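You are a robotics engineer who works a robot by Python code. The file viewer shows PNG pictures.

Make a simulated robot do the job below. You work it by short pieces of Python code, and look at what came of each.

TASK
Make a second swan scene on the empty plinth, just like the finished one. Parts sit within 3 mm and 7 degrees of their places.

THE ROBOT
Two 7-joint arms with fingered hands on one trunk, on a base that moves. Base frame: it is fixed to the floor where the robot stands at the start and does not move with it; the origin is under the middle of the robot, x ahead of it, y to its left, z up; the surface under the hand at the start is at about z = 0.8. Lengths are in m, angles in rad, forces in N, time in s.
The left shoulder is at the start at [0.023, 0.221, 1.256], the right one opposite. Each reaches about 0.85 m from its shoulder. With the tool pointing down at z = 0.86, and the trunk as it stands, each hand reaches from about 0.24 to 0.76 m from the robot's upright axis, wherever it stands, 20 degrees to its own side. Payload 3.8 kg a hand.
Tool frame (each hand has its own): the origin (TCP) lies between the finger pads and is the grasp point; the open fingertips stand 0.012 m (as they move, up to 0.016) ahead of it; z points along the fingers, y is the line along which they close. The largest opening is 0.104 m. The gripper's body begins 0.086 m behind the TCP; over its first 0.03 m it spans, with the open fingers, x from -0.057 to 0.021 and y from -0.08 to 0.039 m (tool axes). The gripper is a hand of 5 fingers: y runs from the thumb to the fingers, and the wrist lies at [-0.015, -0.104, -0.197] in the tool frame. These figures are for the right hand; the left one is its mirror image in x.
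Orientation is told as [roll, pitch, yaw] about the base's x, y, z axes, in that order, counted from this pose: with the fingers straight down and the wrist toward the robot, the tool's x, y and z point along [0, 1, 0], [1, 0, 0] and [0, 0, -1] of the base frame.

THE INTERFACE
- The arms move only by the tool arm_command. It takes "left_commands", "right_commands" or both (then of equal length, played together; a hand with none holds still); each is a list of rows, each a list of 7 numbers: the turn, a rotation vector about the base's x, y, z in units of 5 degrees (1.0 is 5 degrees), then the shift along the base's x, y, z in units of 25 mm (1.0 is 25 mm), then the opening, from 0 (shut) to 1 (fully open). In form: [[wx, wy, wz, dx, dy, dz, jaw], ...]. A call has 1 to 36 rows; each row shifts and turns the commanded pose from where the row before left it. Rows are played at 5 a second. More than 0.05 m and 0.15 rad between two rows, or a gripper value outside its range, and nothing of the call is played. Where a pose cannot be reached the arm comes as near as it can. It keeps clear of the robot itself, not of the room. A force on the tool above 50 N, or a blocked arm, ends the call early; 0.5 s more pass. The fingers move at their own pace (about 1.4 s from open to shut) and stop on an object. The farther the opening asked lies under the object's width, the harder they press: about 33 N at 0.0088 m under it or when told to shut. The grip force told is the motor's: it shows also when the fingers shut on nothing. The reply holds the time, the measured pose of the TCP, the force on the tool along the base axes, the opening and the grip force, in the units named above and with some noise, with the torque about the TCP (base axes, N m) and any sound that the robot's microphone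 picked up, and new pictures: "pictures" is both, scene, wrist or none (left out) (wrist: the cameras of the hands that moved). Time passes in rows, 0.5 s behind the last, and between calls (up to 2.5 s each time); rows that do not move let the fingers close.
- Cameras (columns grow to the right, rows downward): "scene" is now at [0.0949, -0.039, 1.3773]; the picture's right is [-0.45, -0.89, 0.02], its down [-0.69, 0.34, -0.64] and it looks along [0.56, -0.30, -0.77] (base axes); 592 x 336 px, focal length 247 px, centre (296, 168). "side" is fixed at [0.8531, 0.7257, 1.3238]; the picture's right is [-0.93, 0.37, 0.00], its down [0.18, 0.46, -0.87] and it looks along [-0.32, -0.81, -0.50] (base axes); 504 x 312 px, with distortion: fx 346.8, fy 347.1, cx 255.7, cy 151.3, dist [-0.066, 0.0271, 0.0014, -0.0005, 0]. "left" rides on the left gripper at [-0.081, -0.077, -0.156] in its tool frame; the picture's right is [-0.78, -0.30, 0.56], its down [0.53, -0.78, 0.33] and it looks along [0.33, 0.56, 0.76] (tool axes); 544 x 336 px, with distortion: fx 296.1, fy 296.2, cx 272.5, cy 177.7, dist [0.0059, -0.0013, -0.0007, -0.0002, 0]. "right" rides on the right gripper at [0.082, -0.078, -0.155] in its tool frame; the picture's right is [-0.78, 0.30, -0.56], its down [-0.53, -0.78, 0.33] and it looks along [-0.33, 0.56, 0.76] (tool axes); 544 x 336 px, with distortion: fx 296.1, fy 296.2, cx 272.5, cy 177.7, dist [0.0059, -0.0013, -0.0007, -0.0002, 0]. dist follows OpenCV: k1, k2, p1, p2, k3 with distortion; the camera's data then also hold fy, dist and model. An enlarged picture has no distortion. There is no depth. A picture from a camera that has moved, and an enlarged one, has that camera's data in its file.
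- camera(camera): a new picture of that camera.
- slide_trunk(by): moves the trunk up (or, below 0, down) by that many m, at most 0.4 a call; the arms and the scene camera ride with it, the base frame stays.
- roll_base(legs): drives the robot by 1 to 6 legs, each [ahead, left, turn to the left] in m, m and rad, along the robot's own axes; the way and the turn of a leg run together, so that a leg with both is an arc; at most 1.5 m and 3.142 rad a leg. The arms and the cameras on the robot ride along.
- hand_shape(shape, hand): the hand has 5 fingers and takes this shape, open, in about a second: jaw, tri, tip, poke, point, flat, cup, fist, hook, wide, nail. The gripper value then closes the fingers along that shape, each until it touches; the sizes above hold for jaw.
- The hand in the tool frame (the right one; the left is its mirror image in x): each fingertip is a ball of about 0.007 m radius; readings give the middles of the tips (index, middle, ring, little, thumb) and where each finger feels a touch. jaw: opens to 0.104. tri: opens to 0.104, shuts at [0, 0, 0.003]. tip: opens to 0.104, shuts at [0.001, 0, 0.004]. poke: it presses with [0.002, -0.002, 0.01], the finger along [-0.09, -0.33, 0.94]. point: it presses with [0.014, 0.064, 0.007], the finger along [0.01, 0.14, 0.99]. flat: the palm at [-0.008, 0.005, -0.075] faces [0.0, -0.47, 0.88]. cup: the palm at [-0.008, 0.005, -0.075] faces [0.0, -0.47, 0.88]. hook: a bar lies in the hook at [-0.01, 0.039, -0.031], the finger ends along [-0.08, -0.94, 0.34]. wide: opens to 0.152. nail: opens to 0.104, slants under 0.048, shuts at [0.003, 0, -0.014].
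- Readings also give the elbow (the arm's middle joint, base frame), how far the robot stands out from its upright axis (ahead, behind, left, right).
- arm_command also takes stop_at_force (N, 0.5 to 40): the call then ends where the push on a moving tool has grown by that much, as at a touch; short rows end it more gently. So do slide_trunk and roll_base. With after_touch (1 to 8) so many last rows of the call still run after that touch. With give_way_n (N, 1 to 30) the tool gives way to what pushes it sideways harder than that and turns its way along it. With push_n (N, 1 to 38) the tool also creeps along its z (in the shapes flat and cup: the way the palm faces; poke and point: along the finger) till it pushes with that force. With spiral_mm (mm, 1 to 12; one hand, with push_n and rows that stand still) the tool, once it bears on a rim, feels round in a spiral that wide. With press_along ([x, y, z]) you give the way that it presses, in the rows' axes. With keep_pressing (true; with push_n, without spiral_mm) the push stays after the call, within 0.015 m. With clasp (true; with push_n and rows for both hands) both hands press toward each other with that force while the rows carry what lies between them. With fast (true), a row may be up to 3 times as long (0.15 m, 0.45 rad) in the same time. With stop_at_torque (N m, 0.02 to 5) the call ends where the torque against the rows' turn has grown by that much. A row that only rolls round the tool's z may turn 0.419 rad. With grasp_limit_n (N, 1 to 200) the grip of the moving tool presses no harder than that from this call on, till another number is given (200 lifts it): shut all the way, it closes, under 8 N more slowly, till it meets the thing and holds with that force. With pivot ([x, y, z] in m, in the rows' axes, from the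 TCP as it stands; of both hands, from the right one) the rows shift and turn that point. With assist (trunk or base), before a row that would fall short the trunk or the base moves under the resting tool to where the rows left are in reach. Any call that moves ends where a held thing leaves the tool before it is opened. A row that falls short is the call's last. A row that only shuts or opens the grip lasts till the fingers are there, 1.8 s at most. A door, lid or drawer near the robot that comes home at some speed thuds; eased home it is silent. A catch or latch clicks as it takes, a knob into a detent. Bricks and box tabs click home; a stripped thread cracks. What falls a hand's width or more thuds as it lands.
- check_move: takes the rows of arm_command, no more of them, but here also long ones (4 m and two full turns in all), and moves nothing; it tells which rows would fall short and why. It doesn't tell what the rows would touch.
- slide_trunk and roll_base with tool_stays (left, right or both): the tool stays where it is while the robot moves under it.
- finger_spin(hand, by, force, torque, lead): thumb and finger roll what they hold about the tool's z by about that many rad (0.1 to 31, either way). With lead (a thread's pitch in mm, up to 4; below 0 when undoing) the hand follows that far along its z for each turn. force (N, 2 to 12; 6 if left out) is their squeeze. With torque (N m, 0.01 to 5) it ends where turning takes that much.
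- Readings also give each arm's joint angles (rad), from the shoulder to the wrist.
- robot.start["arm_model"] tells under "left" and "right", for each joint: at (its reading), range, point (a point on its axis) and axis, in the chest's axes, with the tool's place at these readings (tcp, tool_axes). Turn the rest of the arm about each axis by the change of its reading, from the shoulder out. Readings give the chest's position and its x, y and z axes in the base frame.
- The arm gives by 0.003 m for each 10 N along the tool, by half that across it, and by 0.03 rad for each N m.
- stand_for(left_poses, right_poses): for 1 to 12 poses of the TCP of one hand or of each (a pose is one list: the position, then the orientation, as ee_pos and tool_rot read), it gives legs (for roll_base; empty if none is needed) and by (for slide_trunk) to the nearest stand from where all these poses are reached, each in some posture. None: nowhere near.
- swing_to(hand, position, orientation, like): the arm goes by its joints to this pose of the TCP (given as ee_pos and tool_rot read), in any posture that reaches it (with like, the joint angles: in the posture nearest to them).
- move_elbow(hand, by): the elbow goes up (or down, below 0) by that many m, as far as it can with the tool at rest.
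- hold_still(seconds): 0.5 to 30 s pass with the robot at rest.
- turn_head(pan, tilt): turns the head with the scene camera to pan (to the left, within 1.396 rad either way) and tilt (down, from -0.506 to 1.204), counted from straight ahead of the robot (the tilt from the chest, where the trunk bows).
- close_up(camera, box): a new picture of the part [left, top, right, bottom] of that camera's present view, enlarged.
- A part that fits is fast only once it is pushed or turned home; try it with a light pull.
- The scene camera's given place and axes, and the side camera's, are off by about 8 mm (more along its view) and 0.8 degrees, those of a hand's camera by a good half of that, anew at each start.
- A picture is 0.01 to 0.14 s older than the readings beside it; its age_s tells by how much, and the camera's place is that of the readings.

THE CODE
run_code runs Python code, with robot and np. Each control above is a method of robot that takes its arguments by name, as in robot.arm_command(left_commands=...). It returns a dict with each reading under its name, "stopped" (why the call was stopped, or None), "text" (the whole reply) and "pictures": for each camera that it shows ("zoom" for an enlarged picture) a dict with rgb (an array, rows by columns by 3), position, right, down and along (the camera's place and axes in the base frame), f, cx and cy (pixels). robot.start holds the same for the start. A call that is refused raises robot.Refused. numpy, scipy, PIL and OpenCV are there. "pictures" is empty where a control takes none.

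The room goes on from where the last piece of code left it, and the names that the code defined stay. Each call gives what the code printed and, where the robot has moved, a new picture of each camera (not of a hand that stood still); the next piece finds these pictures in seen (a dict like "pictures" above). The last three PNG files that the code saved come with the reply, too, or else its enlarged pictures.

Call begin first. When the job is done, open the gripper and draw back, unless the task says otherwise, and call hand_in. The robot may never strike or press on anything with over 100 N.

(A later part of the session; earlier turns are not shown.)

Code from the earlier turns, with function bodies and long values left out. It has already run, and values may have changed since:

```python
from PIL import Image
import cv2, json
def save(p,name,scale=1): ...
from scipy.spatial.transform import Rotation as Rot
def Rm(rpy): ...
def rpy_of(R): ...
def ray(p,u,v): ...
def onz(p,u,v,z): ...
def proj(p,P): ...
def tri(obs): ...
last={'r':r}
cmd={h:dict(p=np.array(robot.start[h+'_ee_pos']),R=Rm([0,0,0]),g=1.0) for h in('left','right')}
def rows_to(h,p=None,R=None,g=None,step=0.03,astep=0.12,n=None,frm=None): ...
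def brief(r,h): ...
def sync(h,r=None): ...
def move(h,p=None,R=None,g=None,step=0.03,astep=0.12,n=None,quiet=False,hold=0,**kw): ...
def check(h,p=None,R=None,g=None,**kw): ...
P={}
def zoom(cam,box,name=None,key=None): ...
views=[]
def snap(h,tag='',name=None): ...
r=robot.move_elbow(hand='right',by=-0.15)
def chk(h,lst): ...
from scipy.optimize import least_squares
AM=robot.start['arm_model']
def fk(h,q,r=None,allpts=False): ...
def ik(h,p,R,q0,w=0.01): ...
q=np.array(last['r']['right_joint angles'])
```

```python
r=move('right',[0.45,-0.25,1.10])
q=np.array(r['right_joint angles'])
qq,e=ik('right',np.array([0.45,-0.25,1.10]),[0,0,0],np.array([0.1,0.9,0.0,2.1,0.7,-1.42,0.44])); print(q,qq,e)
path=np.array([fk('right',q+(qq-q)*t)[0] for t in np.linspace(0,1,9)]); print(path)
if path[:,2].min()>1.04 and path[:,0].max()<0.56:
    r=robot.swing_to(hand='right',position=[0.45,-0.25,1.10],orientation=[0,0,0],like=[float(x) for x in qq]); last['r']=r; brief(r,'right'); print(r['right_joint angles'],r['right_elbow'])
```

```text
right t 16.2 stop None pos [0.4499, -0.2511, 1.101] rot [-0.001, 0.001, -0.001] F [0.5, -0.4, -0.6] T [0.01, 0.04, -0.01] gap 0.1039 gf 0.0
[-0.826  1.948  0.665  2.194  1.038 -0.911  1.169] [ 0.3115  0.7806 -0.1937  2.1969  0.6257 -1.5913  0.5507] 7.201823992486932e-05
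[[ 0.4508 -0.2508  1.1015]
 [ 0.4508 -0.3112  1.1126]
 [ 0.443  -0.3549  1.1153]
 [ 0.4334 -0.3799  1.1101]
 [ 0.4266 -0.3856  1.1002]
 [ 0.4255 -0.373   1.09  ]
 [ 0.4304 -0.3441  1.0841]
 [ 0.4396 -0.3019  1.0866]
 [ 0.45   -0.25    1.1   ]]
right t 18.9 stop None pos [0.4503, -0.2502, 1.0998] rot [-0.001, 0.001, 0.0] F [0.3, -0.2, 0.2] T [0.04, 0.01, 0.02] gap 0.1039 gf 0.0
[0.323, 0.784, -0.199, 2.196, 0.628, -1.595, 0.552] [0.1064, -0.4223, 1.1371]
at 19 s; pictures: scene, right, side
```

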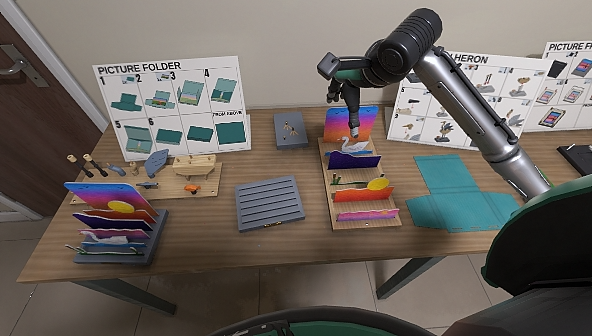

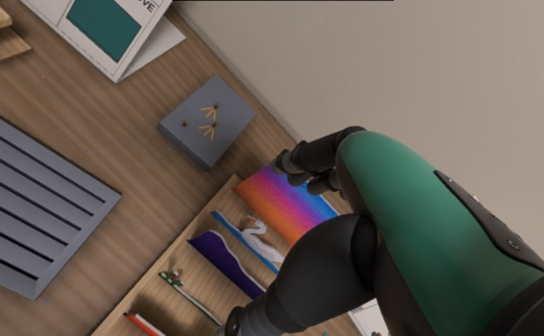

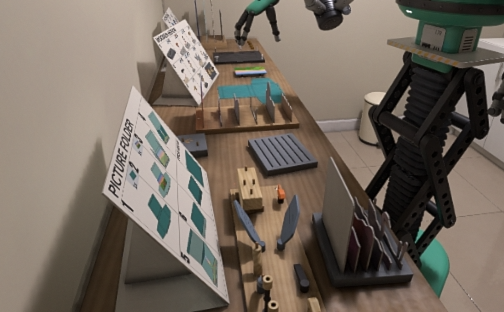

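```python
def camera_now(h):
    return robot.camera(camera=h)['pictures'][h]
def readings():
    r=robot.hold_still(seconds=0.5); last['r']=r; return r
def zsnap(h,pts,tag='',name=None,margin=12,r=None,cam=None):
    cam=cam or h
    p0=camera_now(cam); uv=proj(p0,np.array(pts))
    H,W=p0['rgb'].shape[:2]
    b=[max(0,uv[:,0].min()-margin),max(0,uv[:,1].min()-margin),min(W,uv[:,0].max()+margin),min(H,uv[:,1].max()+margin)]
    p=dict(zoom(cam,b,name)); rr=r or last['r']
    if h in('left','right'):
        p['hp']=np.array(rr[h+'_ee_pos']);p['hR']=Rm(rr[h+'_tool_rot'])
    p['h']=h;p['tag']=tag;p['full']=p0
    views.append(p); return p
PLc=np.array([[0.385,0.04,0.82],[0.37,-0.145,0.82],[0.535,0.025,0.82],[0.52,-0.16,0.82]])
poses=[([0.40,-0.17,1.05],[0,0,0]),([0.38,-0.13,0.98],[0,0,0]),([0.42,-0.08,0.98],[0,0,0.6]),([0.40,-0.13,1.0],[0,0,-0.4]),([0.40,-0.12,1.0],[0,0.3,0]),([0.40,-0.10,1.0],[0.3,0,0.2]),([0.38,-0.06,0.93],[0,-0.2,0.3])]
ims=[]
for p,R in poses:
    rows,_=rows_to('right',p,R); t=robot.check_move(right_commands=rows)['text'].split('\n')[0]
    if 'every' not in t: print('skip',p,R,t); continue
    move('right',p,R,hold=2)
    v=zsnap('right',PLc,'pl'); ims.append(v['rgb'])
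def montage(ims,name,cols=3):
    h=max(i.shape[0] for i in ims);w=max(i.shape[1] for i in ims);rows=(len(ims)+cols-1)//cols
    M=np.zeros((rows*h,cols*w,3),np.uint8)
    for k,i in enumerate(ims): M[k//cols*h:k//cols*h+i.shape[0],k%cols*w:k%cols*w+i.shape[1]]=i
    Image.fromarray(M).save(name)
montage(ims,'a.png')
```

```text
right t 20.4 stop None pos [0.3983, -0.1704, 1.0517] rot [0.001, 0.001, -0.001] F [0.4, -0.3, -0.6] T [0.04, 0.01, -0.02] gap 0.1039 gf 0.1
right t 21.5 stop None pos [0.3779, -0.1271, 0.9809] rot [-0.001, 0.001, -0.001] F [-0.3, 0.3, -0.1] T [-0.01, 0.01, -0.01] gap 0.1039 gf 0.2
right t 23.1 stop None pos [0.4206, -0.0801, 0.981] rot [0.003, -0.001, 0.6] F [0.5, 0.4, -1.9] T [0.01, 0.01, -0.02] gap 0.1039 gf 0.1
right t 25.4 stop None pos [0.3999, -0.1315, 0.9995] rot [-0.001, 0.001, -0.4] F [0.0, 1.1, -0.2] T [0.04, -0.02, 0.01] gap 0.1039 gf 0.0
right t 27.1 stop None pos [0.4, -0.1205, 1.0006] rot [0.001, 0.301, -0.002] F [-0.9, -0.5, 0.4] T [-0.01, -0.01, 0.01] gap 0.1039 gf 0.0
right t 28.5 stop None pos [0.4004, -0.102, 0.9997] rot [0.302, 0.001, 0.2] F [0.2, -0.8, -0.2] T [0.01, -0.01, -0.01] gap 0.1039 gf 0.0
right t 29.9 stop None pos [0.3812, -0.0599, 0.9278] rot [-0.001, -0.201, 0.301] F [0.3, 0.1, -0.3] T [0.01, -0.01, 0.02] gap 0.1039 gf 0.1
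at 30 s; pictures: scene, right, side, a.png
```

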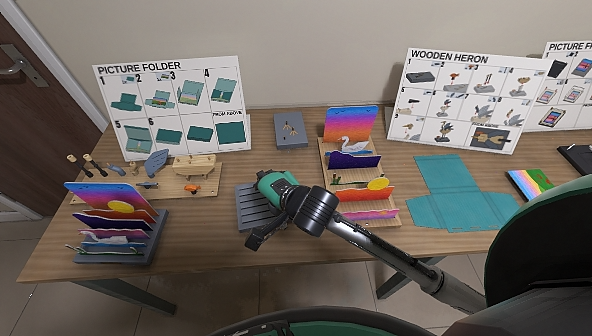

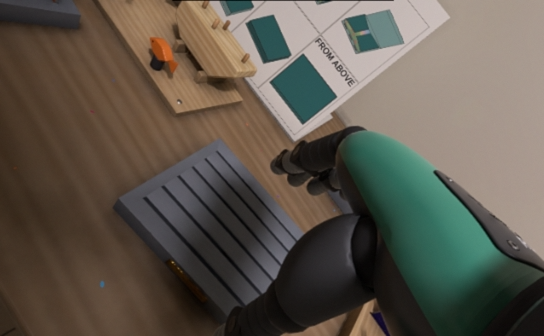

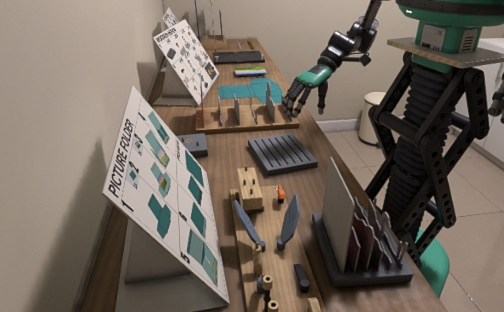

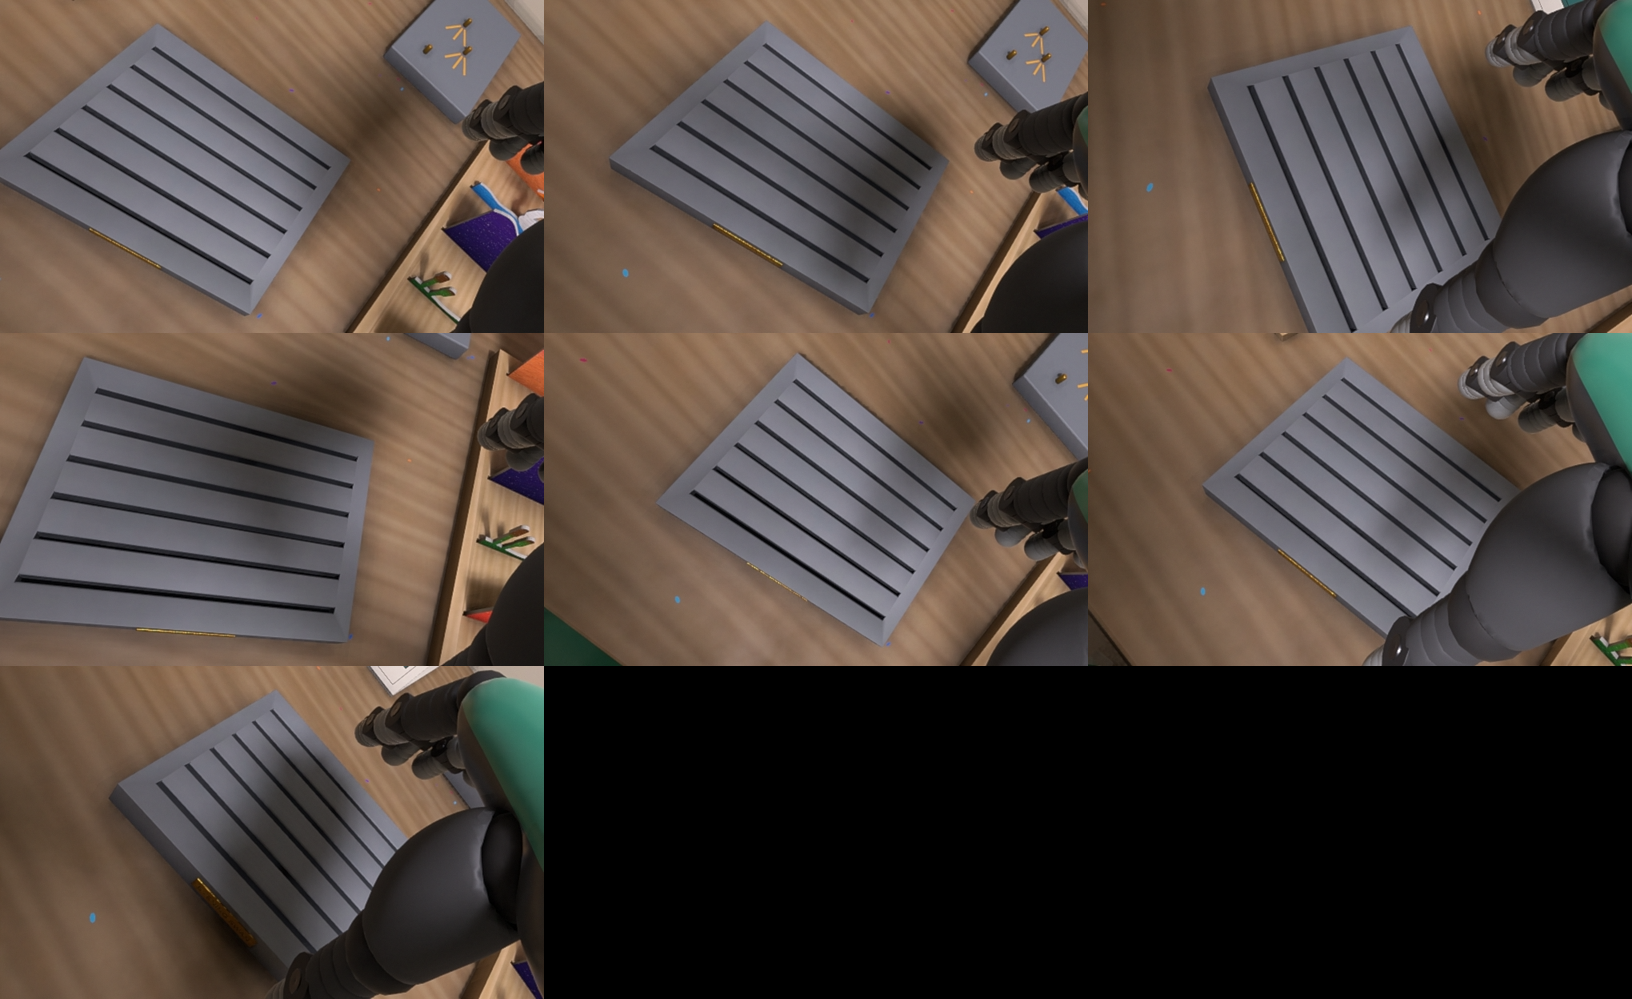

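```python
from scipy.ndimage import map_coordinates, gaussian_filter
V=[v for v in views if v['tag']=='pl']
CAL={'right':np.zeros(6),'left':np.zeros(6),'scene':np.zeros(6),'side':np.zeros(6)}
def corr(p,c=None):
    c=CAL[p['h']] if c is None else c
    M=np.array([p['right'],p['down'],p['along']]).T
    U,_,Vt=np.linalg.svd(M);M=U@Vt
    q=dict(p); q['position']=p['position']+M@c[:3]
    M2=M@Rot.from_rotvec(c[3:]).as_matrix()
    q['right'],q['down'],q['along']=M2.T
    return q
# plinth params: cx,cy,z,yaw,pitch,len,width
def plpt(m,k,s,w=0,dz=0):
    c,sn=np.cos(m[3]),np.sin(m[3]); a=(k-2.5)*m[4]+w*m[6]/2; b=s*m[5]/2
    return np.array([m[0]+c*a-sn*b,m[1]+sn*a+c*b,m[2]+dz])
obs=[(0,0,1,26,156),(0,0,-1,252,283),(0,5,1,154,48),(0,5,-1,330,168),
(1,0,1,108,148),(1,0,-1,324,281),(1,5,1,220,45),(1,5,-1,387,168),
(2,0,1,162,86),(2,5,1,310,44),(2,1,-1,297,309),
(3,0,1,16,246),(3,0,-1,334,277),(3,5,1,96,58),(3,5,-1,358,126),
(4,0,1,148,159),(4,0,-1,340,286),(4,5,1,250,47),(4,5,-1,411,177),
(5,0,1,149,143),(5,5,1,254,46),(5,5,-1,412,166),(6,0,1,159,116),(6,5,1,273,44)]
def f(x):
    m=np.r_[x[:6],0.004];c=x[6:]
    return np.r_[np.concatenate([proj(corr(V[i],c),plpt(m,k,s))[0]-[u,v] for i,k,s,u,v in obs]),c[:3]/0.005*0.5,c[3:]/0.008*0.5]
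s=least_squares(f,np.r_[0.45,-0.06,0.82,-0.08,0.02,0.15,np.zeros(6)],x_scale=0.01)
print(s.x,np.abs(s.fun).max(),s.fun.std()); print(s.fun[:-6].reshape(-1,2).round(1).T)
PL=np.r_[s.x[:6],0.004];CAL['right']=s.x[6:]
print([ (v['f'],v['rgb'].shape) for v in V])
```

```text
[ 0.4593 -0.0626  0.8208 -0.0787  0.022   0.1609  0.0099 -0.0044  0.0051
 -0.0012 -0.0115  0.0104] 2.175952204051896 0.9107438369378764
[[ 0.1 -2.2 -1.8 -2.2 -0.  -0.2  0.2  0.1  0.8  0.8  1.4  1.   0.2  0.3
  -0.8  0.4  1.2  0.4  1.7 -0.2  0.6  0.2 -1.4 -1.2]
 [-0.9 -0.6  0.5 -0.   1.   1.3  0.8  1.3 -0.1 -0.4  0.3 -1.   0.6 -0.6
  -0.6  1.6  0.2  0.9 -0.9 -0.8 -0.9  0.4 -0.3 -1.3]]
[(476.7, (333, 544, 3)), (444.3, (333, 544, 3)), (488.2, (333, 544, 3)), (493.1, (333, 544, 3)), (444.5, (333, 544, 3)), (490.9, (333, 544, 3)), (463.2, (333, 544, 3))]
at 30 s; pictures: none, as the robot has not moved
```

```python
def gray(p,s=0.6): return gaussian_filter(p['rgb'].astype(float).mean(2),s)
def edge_pts(p,G,A,B,n,ref,rad=3,sign=1,thr=6,t0=0.06,t1=0.94):
    # ref: a 3D point on the dark side. returns list of (t,uv,normal)
    ts=np.linspace(t0,t1,n); X=A[None]+ts[:,None]*(B-A)[None]
    uv=proj(p,X); d=proj(p,B)[0]-proj(p,A)[0]; d/=np.linalg.norm(d); nn=np.array([-d[1],d[0]])
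    if (proj(p,ref)[0]-proj(p,(A+B)/2)[0])@nn>0: nn=-nn
    out=[]; ss=np.arange(-rad,rad+.01,0.25)
    for t,q in zip(ts,uv):
        if not(rad+2<q[0]<G.shape[1]-rad-2 and rad+2<q[1]<G.shape[0]-rad-2): continue
        pr=np.mean([map_coordinates(G,[q[1]+ss*nn[1]+o*d[1],q[0]+ss*nn[0]+o*d[0]],order=1) for o in(-1,0,1)],0)
        g=sign*np.gradient(pr,ss); g=np.convolve(g,np.ones(3)/3,'same'); k=np.argmax(g)
        if k<2 or k>len(ss)-3 or g[k]<thr: continue
        w=np.clip(g[max(0,k-4):k+5]-0.5*g[k],0,None); s0=(w*ss[max(0,k-4):k+5]).sum()/w.sum()
        out.append((t,q+s0*nn,nn))
    return out
def pl_segs(m):
    S=[]
    for k in range(6):
        for w in(-1,1): S.append((plpt(m,k,-1,w),plpt(m,k,1,w),plpt(m,k,0,0),14))
        for s_ in(-1,1): S.append((plpt(m,k,s_,-0.3),plpt(m,k,s_,0.3),plpt(m,k,0,0),2))
    return S
def get_edges(p,m,rad=2.5,segs=pl_segs):
    G=gray(p);E=[]
    for j,(A,B,ref,n) in enumerate(segs(m)):
        for t,q,nn in edge_pts(p,G,A,B,n,ref,rad): E.append((j,t,*q,*nn))
    return np.array(E)
def edge_res(p,m,E,segs=pl_segs):
    S=segs(m);A=np.array([s[0] for s in S]);B=np.array([s[1] for s in S]);j=E[:,0].astype(int)
    X=A[j]+E[:,1:2]*(B[j]-A[j]); return ((proj(p,X)-E[:,2:4])*E[:,4:6]).sum(1)
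per=np.zeros((7,6))
for it in range(4):
    Es=[get_edges(corr(v,CAL['right']+per[i]),PL,rad=3 if it<2 else 2) for i,v in enumerate(V)]
    def f(x):
        m=x[:7];c=x[7:13];d=x[13:].reshape(-1,6)
        return np.r_[np.concatenate([edge_res(corr(v,c+d[i]),m,Es[i]) for i,v in enumerate(V)]),c[:3]/0.005*0.5,c[3:]/0.008*0.5,(d[:,:3]/0.0005*0.5).ravel(),(d[:,3:]/0.001*0.5).ravel()]
    s=least_squares(f,np.r_[PL,CAL['right'],per.ravel()],x_scale=0.001,loss='soft_l1',f_scale=0.5)
    PL=s.x[:7];CAL['right']=s.x[7:13];per=s.x[13:].reshape(-1,6)
    print(PL,CAL['right'],[len(e) for e in Es],np.median(np.abs(s.fun)))
print(per*1000)
```

```text
[ 0.4593 -0.0633  0.8182 -0.0788  0.0221  0.1623  0.0038] [ 0.0054 -0.0032  0.0032  0.      0.0022  0.006 ] [192, 191, 190, 192, 190, 190, 166] 0.0473774625235347
[ 0.4592 -0.0634  0.8181 -0.0786  0.0221  0.1622  0.0038] [ 0.0052 -0.0031  0.0032  0.      0.0026  0.0058] [192, 192, 190, 192, 192, 190, 166] 0.05093618228150565
[ 0.4592 -0.0634  0.8181 -0.0786  0.0221  0.1622  0.0038] [ 0.0052 -0.0031  0.0032  0.      0.0026  0.0058] [192, 192, 190, 192, 192, 190, 166] 0.05070875310544957
[ 0.4592 -0.0634  0.8181 -0.0786  0.0221  0.1622  0.0038] [ 0.0052 -0.0031  0.0032  0.      0.0026  0.0058] [192, 192, 190, 192, 192, 190, 166] 0.05073171980801862
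[[-1.06   -0.085   0.0835  0.1351 -1.0154 -0.3121]
 [ 0.1076  0.6818  0.1362 -1.1192  0.0138  0.2829]
 [-0.002  -0.0421  0.162   0.1117  0.3139  0.7436]
 [ 0.5351 -0.6145 -0.317  -0.056   0.1975  0.8556]
 [ 0.8422  0.133  -0.1488  0.1671  0.6541 -2.0957]
 [-0.1793  0.0363  0.3536  0.1222 -0.1613  0.253 ]
 [-0.2754 -0.0817 -0.244   0.2819 -0.1461 -0.5631]]
at 30 s; pictures: none, as the robot has not moved
```

```python
RKc=np.array([[0.31,-0.20,0.82],[0.27,-0.39,0.82],[0.66,-0.28,0.82],[0.62,-0.47,0.82],[0.62,-0.3,0.95],[0.6,-0.45,0.95]])
ims=[]
move('right',[0.38,-0.12,1.03],[0,0,0])
poses=[([0.33,-0.40,1.03],[0,0.25,-0.2]),([0.36,-0.36,1.03],[0,0.2,-0.7]),([0.40,-0.46,1.05],[0.0,0.15,-0.2]),([0.48,-0.42,1.05],[0.0,0.3,-0.7])]
for p,R in poses:
    rows,_=rows_to('right',p,R); t=robot.check_move(right_commands=rows)['text'].split('\n')[0]
    if 'every' not in t: print('skip',p,R,t); continue
    move('right',p,R,hold=3)
    v=zsnap('right',RKc,'rk'); ims.append(v['rgb'])
montage(ims,'a.png',2)
```

```text
right t 31.1 stop None pos [0.3804, -0.1201, 1.0291] rot [0.009, 0.001, 0.001] F [0.2, -1.0, 0.4] T [-0.02, -0.01, 0.0] gap 0.1039 gf 0.0
right t 33.8 stop None pos [0.3317, -0.3992, 1.031] rot [0.001, 0.252, -0.196] F [0.0, 0.1, 0.0] T [0.0, -0.01, -0.01] gap 0.1039 gf 0.2
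right t 35.5 stop None pos [0.3598, -0.3594, 1.0288] rot [0.004, 0.202, -0.695] F [-0.3, -0.5, 0.2] T [0.02, 0.0, -0.01] gap 0.1039 gf 0.0
right t 37.2 stop None pos [0.4008, -0.4613, 1.0499] rot [0.0, 0.152, -0.201] F [-0.1, 0.0, 0.2] T [0.0, 0.01, 0.0] gap 0.1039 gf 0.0
right t 38.9 stop None pos [0.4785, -0.4201, 1.0494] rot [-0.002, 0.298, -0.695] F [0.6, -0.8, 0.5] T [0.0, 0.02, 0.01] gap 0.1039 gf 0.0
at 39 s; pictures: scene, right, side, a.png
```

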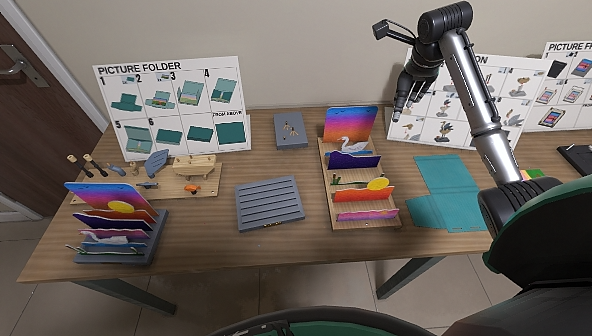

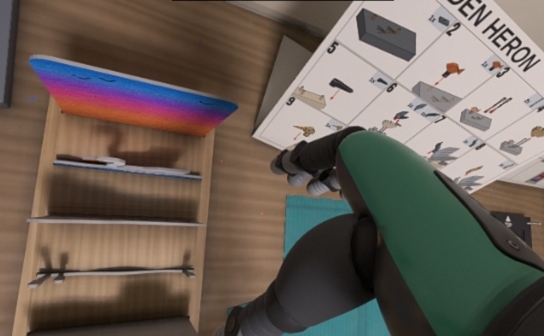

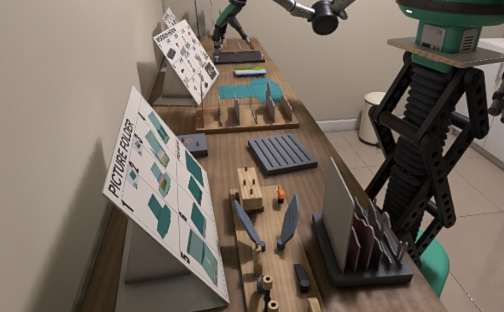

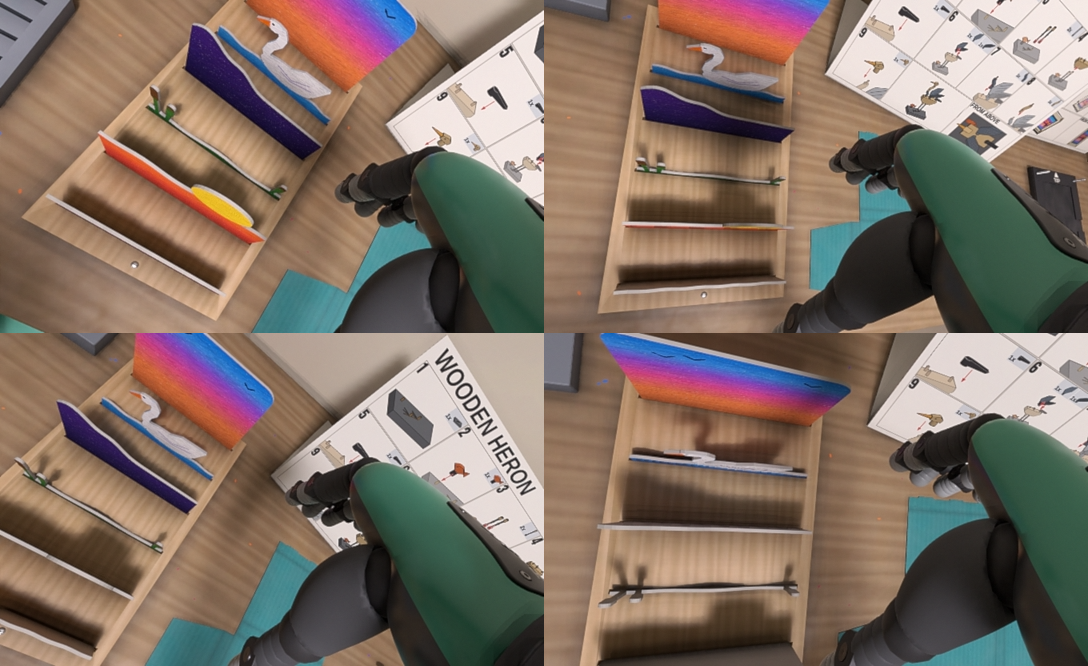

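```python
W=[corr(v) for v in views if v['tag']=='rk']
fl=tri([(W[0],22,217),(W[1],54,313)]);fr=tri([(W[0],220,320),(W[1],240,297)]);br=tri([(W[0],362,86),(W[2],246,113)]);bl=tri([(W[1],104,6),(W[3],79,39)])
for x in(fl,fr,br,bl): print(x)
for nm,(i,u,v) in dict(fl=(0,22,217),fl2=(1,54,313),fr=(0,220,320),fr2=(1,240,297),br=(0,362,86),br2=(2,246,113),bl=(1,104,6),bl2=(3,79,39)).items(): print(nm,onz(W[i],u,v,0.816))
a=dict(zoom('right',[15,240,115,302],None));a['h']='right';P['g_l']=a
b=dict(zoom('right',[120,240,220,302],None));b['h']='right';P['g_r']=b
c=dict(zoom('right',[15,140,135,240],None));c['h']='right';P['s_l']=c
d=dict(zoom('right',[115,140,235,240],None));d['h']='right';P['s_r']=d
montage([a['rgb'],b['rgb'],c['rgb'],d['rgb']],'a.png',2)
```

```text
(array([ 0.3192, -0.2063,  0.8046]), [0.0004907047078904216, 0.0004907047078905103])
(array([ 0.273 , -0.3981,  0.8071]), [0.0025956630265697306, 0.002595663026569838])
(array([ 0.6044, -0.4725,  0.8293]), [0.0008250634979638782, 0.0008250634979638144])
(array([ 0.6503, -0.2901,  0.8287]), [0.0010489304752186912, 0.0010489304752186685])
fl [ 0.3194 -0.2099  0.816 ]
fl2 [ 0.3208 -0.2078  0.816 ]
fr [ 0.2752 -0.3985  0.816 ]
fr2 [ 0.2743 -0.3929  0.816 ]
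br [ 0.6154 -0.4776  0.816 ]
br2 [ 0.6118 -0.4765  0.816 ]
bl [ 0.6589 -0.2916  0.816 ]
bl2 [ 0.6553 -0.2874  0.816 ]
at 39 s; pictures: a.png
```

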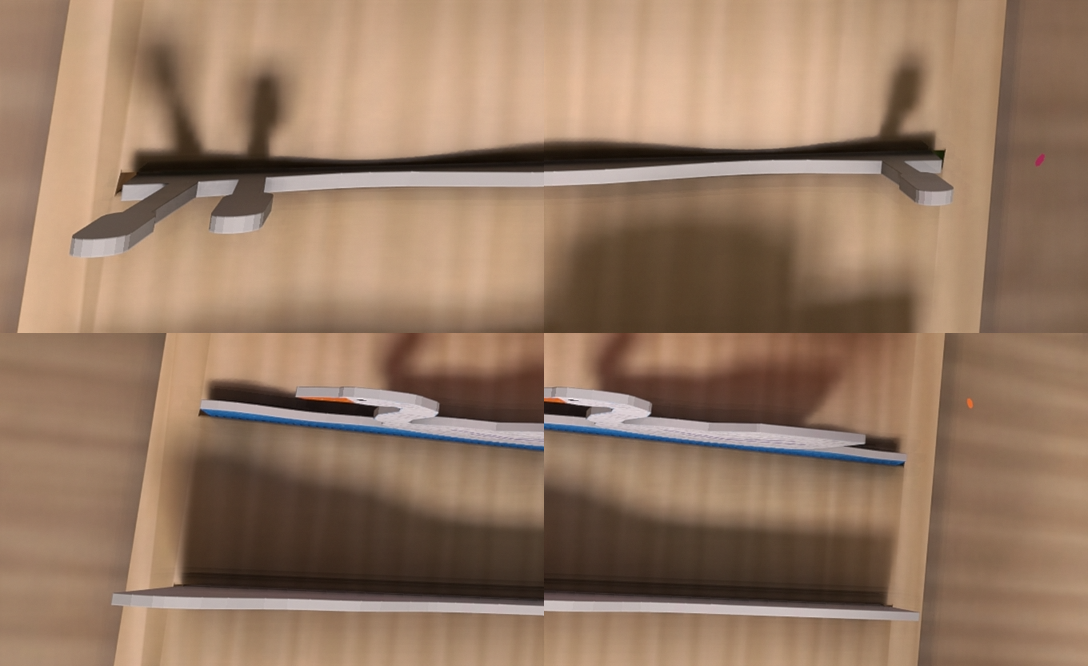

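```python
for k in P:
    P[k]=dict(P[k]); 
    if 'h' not in P[k]: P[k]['h']='scene' if '_s' in k and k!='rack_side' or k=='s2' else ('side' if k=='rack_side' else 'left')
PLo=np.array([plpt(PL,k,s_) for k in(-1,6) for s_ in(-1.2,1.2)])
v=zsnap('scene',PLo,'spl',margin=4); P['pl_s3']=v
v=zsnap('side',PLo,'dpl',margin=4); P['pl_d']=v
def overlay(p,segs=(),pts=(),sc=2):
    im=cv2.resize(p['rgb'],None,fx=sc,fy=sc,interpolation=cv2.INTER_CUBIC).copy()
    for s_ in segs:
        uv=(proj(p,np.array([s_[0],s_[1]]))+0.5)*sc-0.5
        if np.abs(uv).max()<1e4: cv2.line(im,tuple((uv[0]*16).astype(int).tolist()),tuple((uv[1]*16).astype(int).tolist()),(0,255,0),1,cv2.LINE_AA,4)
    for X in pts:
        uv=(proj(p,X)[0]+0.5)*sc-0.5
        if np.abs(uv).max()<1e4: cv2.circle(im,tuple((uv*16).astype(int).tolist()),32,(255,0,0),1,cv2.LINE_AA,4)
    return im
montage([overlay(corr(P[k]),pl_segs(PL),sc=1) for k in('pl_s1','pl_s2','pl_s3','pl_d')],'a.png',2)
print({k:P[k]['h'] for k in P})
```

```text
{'fin_s1': 'scene', 'fin_l1': 'left', 'pl_s1': 'scene', 's2': 'scene', 'rack_s2a': 'scene', 'rack_s2b': 'scene', 'rack_side': 'side', 'pl_s2': 'scene', 'fin_s2': 'scene', 'g_l': 'right', 'g_r': 'right', 's_l': 'right', 's_r': 'right', 'pl_s3': 'scene', 'pl_d': 'side'}
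at 39 s; pictures: a.png
```

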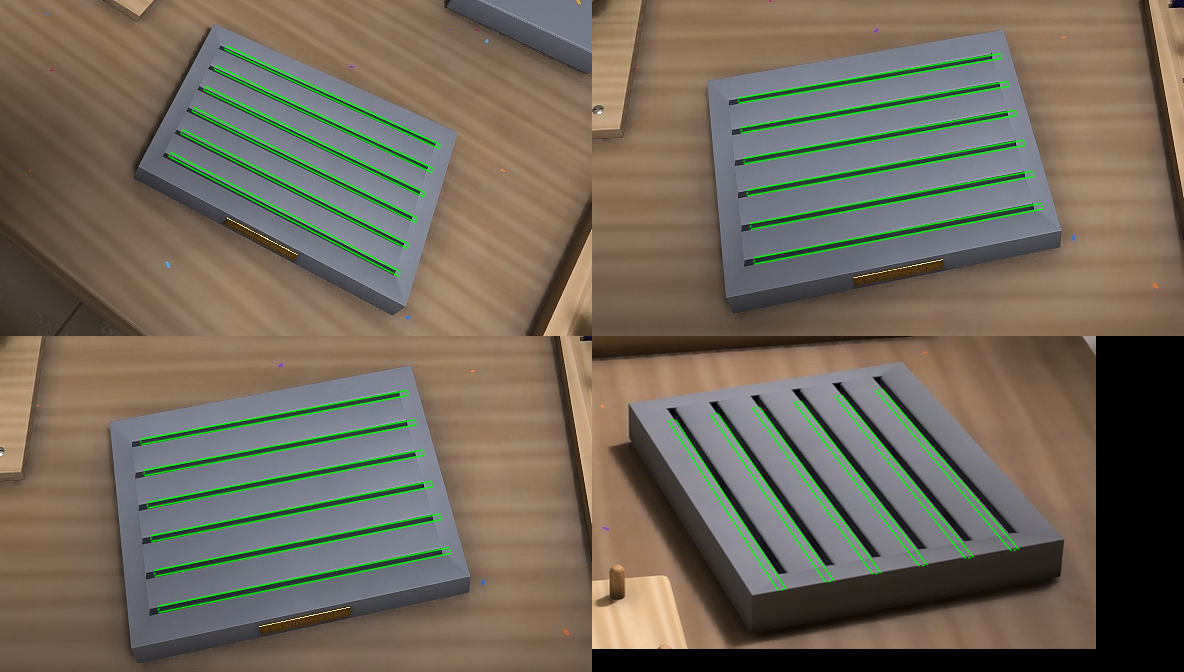

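```python
def calib(keys,obs,h,sig=(0.008,0.014)):
    def f(c): return np.r_[np.concatenate([proj(corr(P[k],c),plpt(PL,j,s_))[0]-[u,v] for k,j,s_,u,v in obs]),c[:3]/sig[0],c[3:]/sig[1]]
    c=least_squares(f,np.zeros(6),x_scale=0.01).x; per=np.zeros((len(keys),6))
    for it in range(3):
        Es=[get_edges(corr(P[k],c+per[i]),PL,rad=3) for i,k in enumerate(keys)]
        def g(x):
            c=x[:6];d=x[6:].reshape(-1,6)
            return np.r_[np.concatenate([edge_res(corr(P[k],c+d[i]),PL,Es[i]) for i,k in enumerate(keys)]),c[:3]/sig[0]*.5,c[3:]/sig[1]*.5,(d[:,:3]/0.0005*0.5).ravel(),(d[:,3:]/0.001*0.5).ravel()]
        s=least_squares(g,np.r_[c,per.ravel()],x_scale=0.001,loss='soft_l1',f_scale=0.5); c=s.x[:6];per=s.x[6:].reshape(-1,6)
    print(h,c,np.median(np.abs(s.fun)),[len(e) for e in Es]);print(per*1000); CAL[h]=c
calib(['pl_s1','pl_s2','pl_s3'],[('pl_s1',0,1,164,155),('pl_s1',0,-1,395,273),('pl_s1',5,1,220,47),('pl_s1',5,-1,436,144),('pl_s2',0,1,152,263),('pl_s2',0,-1,442,206),('pl_s2',5,1,137,103),('pl_s2',5,-1,401,56),('pl_s3',0,1,150,276),('pl_s3',0,-1,443,214),('pl_s3',5,1,132,108),('pl_s3',5,-1,401,57)],'scene')
calib(['pl_d'],[('pl_d',0,1,421,195),('pl_d',0,-1,287,42),('pl_d',5,1,190,236),('pl_d',5,-1,80,72)],'side')
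# rack features from the head zooms (picked in 2x pictures)
A=corr(P['rack_s2a']);B=corr(P['rack_s2b']);D=corr(P['rack_side'])
h2=lambda u,v:((u+.5)/2-.5,(v+.5)/2-.5)
for nm,o in dict(fl=[(B,*h2(311,614)),(D,*h2(916,383))],bl=[(A,*h2(207,383)),(D,*h2(51,443))],pinkTL=[(B,*h2(372,462)),(D,*h2(858,267))],pinkTR=[(B,*h2(930,431)),(D,*h2(779,131))],orTL=[(B,*h2(343,256)),(D,*h2(712,241))],orTR=[(B,*h2(885,223)),(D,*h2(647,100))],puTR=[(A,*h2(798,540)),(D,*h2(377,134))]).items():
    print(nm,tri(o))
```

```text
scene [ 0.0058  0.0008  0.0013  0.0019 -0.0005  0.0069] 0.058705912016673786 [192, 192, 192]
[[ 0.0418 -0.2452  0.0588  0.7041  0.094   0.0312]
 [-0.0278  0.137   0.0153 -0.3281 -0.1428 -0.0132]
 [ 0.0043  0.0928 -0.0692 -0.2627  0.0454  0.0134]]
side [-0.0057  0.0069 -0.0076  0.0007  0.0056  0.0074] 0.04569458002790442 [192]
[[-0.0181  0.0205 -0.0215  0.0038  0.0263  0.0334]]
fl (array([ 0.3189, -0.2097,  0.8165]), [0.0005101150628371924, 0.0005101150628370613])
bl (array([ 0.6592, -0.2927,  0.8163]), [0.0008254343069801196, 0.0008254343069802148])
pinkTL (array([ 0.338 , -0.2292,  0.8632]), [0.0005329420000702075, 0.0005329420000700346])
pinkTR (array([ 0.2989, -0.3833,  0.864 ]), [0.0016838821441974002, 0.001683882144197553])
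orTL (array([ 0.3967, -0.2435,  0.8783]), [0.00044198666124564825, 0.0004419866612456239])
orTR (array([ 0.3575, -0.3982,  0.8817]), [0.0014840049031949153, 0.0014840049031947917])
puTR (array([ 0.4743, -0.4271,  0.8719]), [0.0004564562782461143, 0.0004564562782458988])
at 39 s; pictures: none, as the robot has not moved
```

```python
RK=np.array([0,0,0.816,-0.2400,0.060,0.162,0.0038])
ya=RK[3]; ea=np.array([np.cos(ya),np.sin(ya),0]); eb=np.array([-np.sin(ya),np.cos(ya),0])
c0=np.array([0.3191,-0.2097,0.816])+0.175*ea-0.096*eb; RK[:2]=c0[:2]; print(RK)
def rk_outer(m,L=0.35,Wd=0.192):
    c,s=np.cos(m[3]),np.sin(m[3]); f=lambda a,b:np.array([m[0]+c*a-s*b,m[1]+s*a+c*b,m[2]])
    C=[f(-L/2,Wd/2),f(-L/2,-Wd/2),f(L/2,-Wd/2),f(L/2,Wd/2)]
    return [(C[i],C[(i+1)%4]) for i in range(4)]
sg=[s[:2] for s in pl_segs(RK)]+rk_outer(RK)
Image.fromarray(overlay(corr(P['rack_s2b']),sg)).save('a.png')
montage([overlay(corr(P[k]),sg,sc=1) for k in('g_l','g_r','s_l','s_r')],'b.png',2)
def rectify(p,O,U,Vv,ur,vr,res=0.00025,grid=0.01):
    us=np.arange(ur[0],ur[1],res);vs=np.arange(vr[1],vr[0],-res)
    X=O+us[None,:,None]*U+vs[:,None,None]*Vv
    uv=proj(p,X.reshape(-1,3)).reshape(len(vs),len(us),2).astype(np.float32)
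    im=cv2.remap(p['rgb'],uv[...,0],uv[...,1],cv2.INTER_CUBIC)
    if grid:
        o=im.copy()
        for g in np.arange(np.ceil(ur[0]/grid),ur[1]/grid):
            x=int(round((g*grid-ur[0])/res)); cv2.line(o,(x,0),(x,len(vs)),(255,0,0) if g==0 else (0,255,255),1)
        for g in np.arange(np.ceil(vr[0]/grid),vr[1]/grid):
            y=int(round((vr[1]-g*grid)/res)); cv2.line(o,(0,y),(len(us),y),(255,0,0) if g==0 else (0,255,255),1)
        im=cv2.addWeighted(im,0.65,o,0.35,0)
    return im
ez=np.array([0,0,1.])
ims=[rectify(corr(P['rack_s2b' if k<3 else 'rack_s2a']),plpt(RK,k,0)-0.0015*ea,-eb,ez,(-0.09,0.09),(-0.005,0.155 if k>=3 else 0.12),res=0.0003) for k in range(6)]
montage(ims,'c.png',3)
```

```text
[ 0.4663 -0.3445  0.816  -0.24    0.06    0.162   0.0038]
at 39 s; pictures: a.png, b.png, c.png
```

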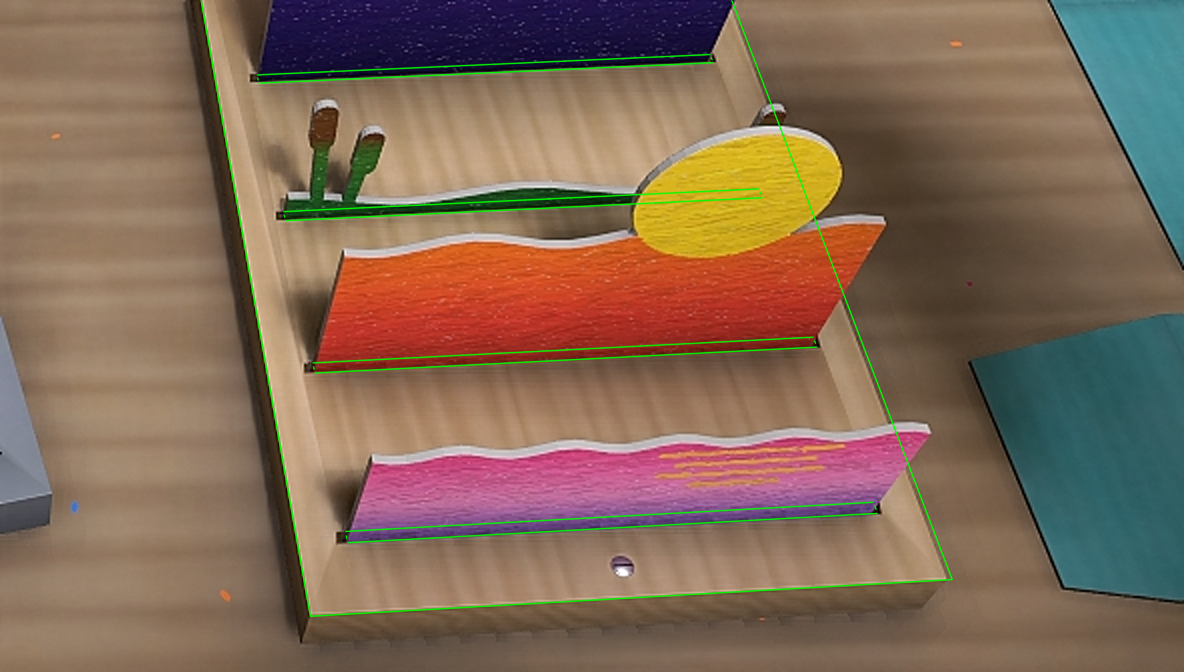

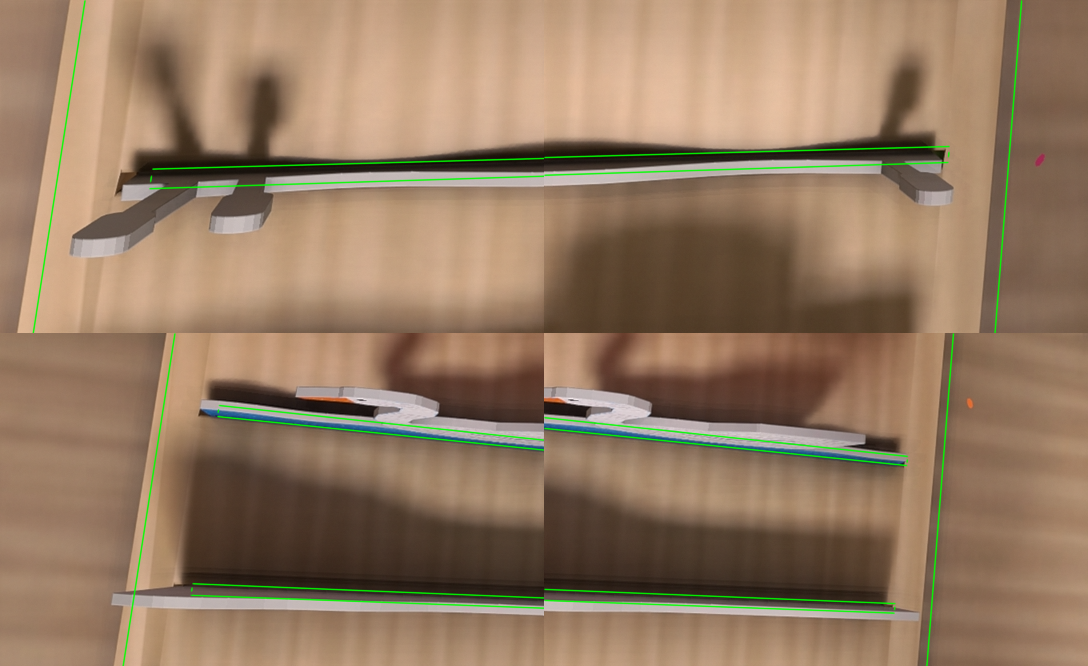

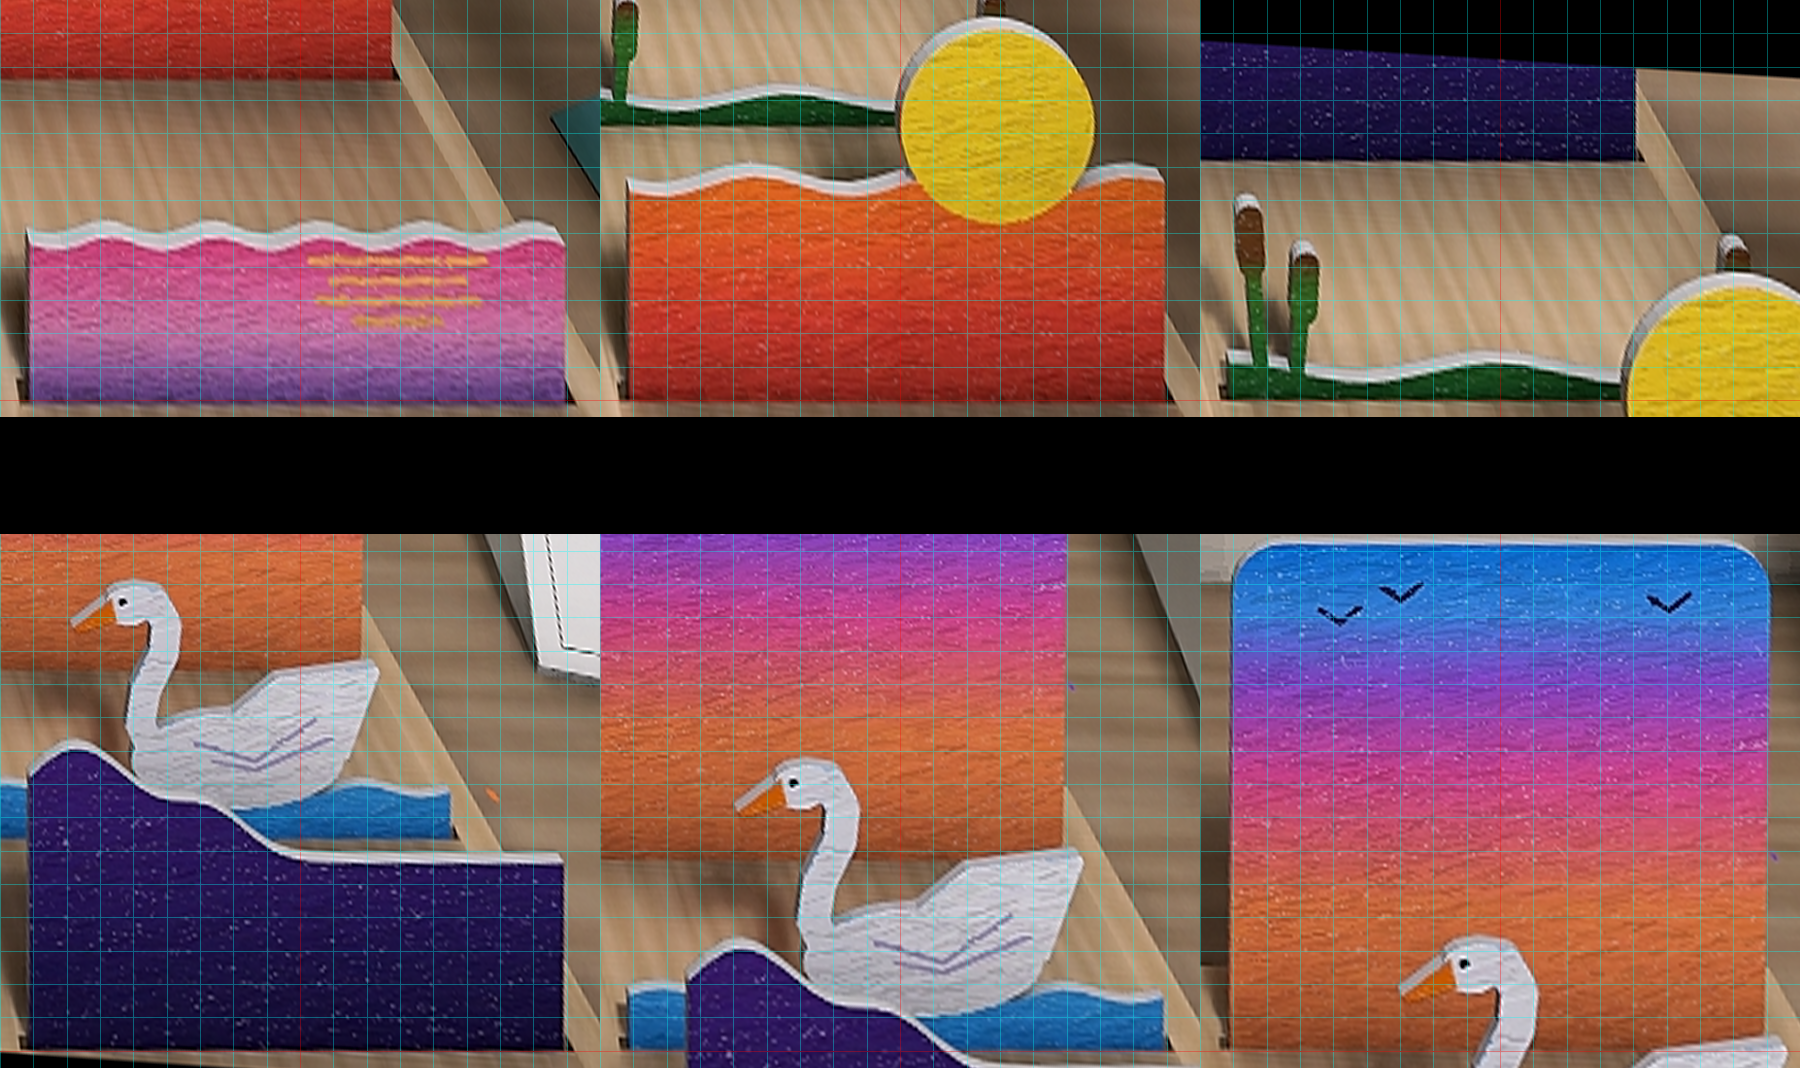

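```python
RK[:2]+=0.001*eb[:2]
move('right',[0.42,-0.30,1.05],[0,0,0])
move('right',[0.46,-0.02,1.0],[0,0,0])
r=move('right',[0.46,0.04,0.93],[0,0,0],hold=2); print(r['right_joint angles'])
ims=[]
def hand_profile(h='right',cam='side'):
    r=last['r'];p=np.array(r[h+'_ee_pos']);R=Rm(r[h+'_tool_rot'])
    pts=[p+R@np.array([x,y,z]) for x in(-0.05,0.03) for y in(-0.11,0.07) for z in(-0.16,0.015)]
    v=zsnap(cam,pts,'hand',margin=2); v=corr(v); v['hp']=p;v['hR']=R
    return v
HP={}
for sh in('tri','tip'):
    r=robot.hand_shape(shape=sh,hand='right'); cmd['right']['g']=1.0
    for g in(0.2,0.0):
        r=move('right',g=g,hold=3); print(sh,g,r['right_finger_gap'],r['right_fingertips'])
        v=hand_profile(); HP[sh,g]=v
        ims.append(rectify(v,v['hp'],v['hR'][:,1],-v['hR'][:,2],(-0.12,0.08),(-0.02,0.16),res=0.0004))
montage(ims,'a.png',2)
```

```text
right t 40.9 stop None pos [0.4206, -0.2998, 1.0497] rot [0.002, -0.006, 0.005] F [0.1, 0.1, -0.5] T [-0.01, 0.01, 0.01] gap 0.1039 gf 0.0
right t 43.4 stop None pos [0.4589, -0.0205, 0.9991] rot [0.001, 0.0, 0.002] F [-0.3, 0.1, 0.2] T [-0.01, -0.01, -0.03] gap 0.1039 gf 0.0
right t 44.7 stop None pos [0.4617, 0.0399, 0.9299] rot [0.003, 0.0, 0.002] F [-0.1, 0.1, -0.5] T [-0.01, -0.01, -0.01] gap 0.1039 gf 0.1
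[0.452, 0.11, -0.895, 1.639, -0.091, -1.424, 0.909]
right t 48.0 stop None pos [0.4618, 0.0397, 0.9299] rot [0.003, 0.0, 0.002] F [0.5, 0.1, -0.6] T [-0.01, -0.01, 0.0] gap 0.0204 gf 0.0
tri 0.2 0.0204 [[0.0071, 0.0174, 0.0041], [-0.0087, 0.0174, 0.0044], [-0.025, -0.0062, -0.0555], [-0.0367, -0.0079, -0.0617], [-0.0004, -0.0178, 0.003]]
right t 50.1 stop None pos [0.4618, 0.0397, 0.9299] rot [0.003, 0.0, 0.002] F [0.4, 0.7, 0.4] T [0.01, 0.0, 0.01] gap 0.0 gf 33.2
tri 0.0 0.0 [[0.0091, 0.0013, 0.0031], [-0.0086, -0.0004, 0.0024], [-0.0252, -0.0079, -0.0609], [-0.0348, -0.0085, -0.0665], [-0.0001, -0.0001, 0.0009]]
right t 53.4 stop None pos [0.4618, 0.0397, 0.9299] rot [0.003, 0.0, 0.002] F [0.1, 0.0, 0.3] T [0.0, 0.02, -0.02] gap 0.0186 gf 0.0
tip 0.2 0.0186 [[0.0009, 0.0168, 0.0042], [-0.0094, -0.0028, -0.0463], [-0.0251, -0.0065, -0.0553], [-0.0358, -0.0078, -0.0623], [0.0002, -0.0174, 0.0028]]
right t 55.3 stop None pos [0.4618, 0.0397, 0.9299] rot [0.003, 0.0, 0.002] F [0.5, 0.8, 0.0] T [-0.02, 0.01, -0.02] gap 0.0 gf 33.5
tip 0.0 0.0 [[0.0026, 0.0046, 0.004], [-0.0086, -0.0027, -0.055], [-0.0249, -0.0069, -0.0626], [-0.0361, -0.0077, -0.0686], [-0.0049, 0.0009, 0.0014]]
at 55 s; pictures: scene, right, side, a.png
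```

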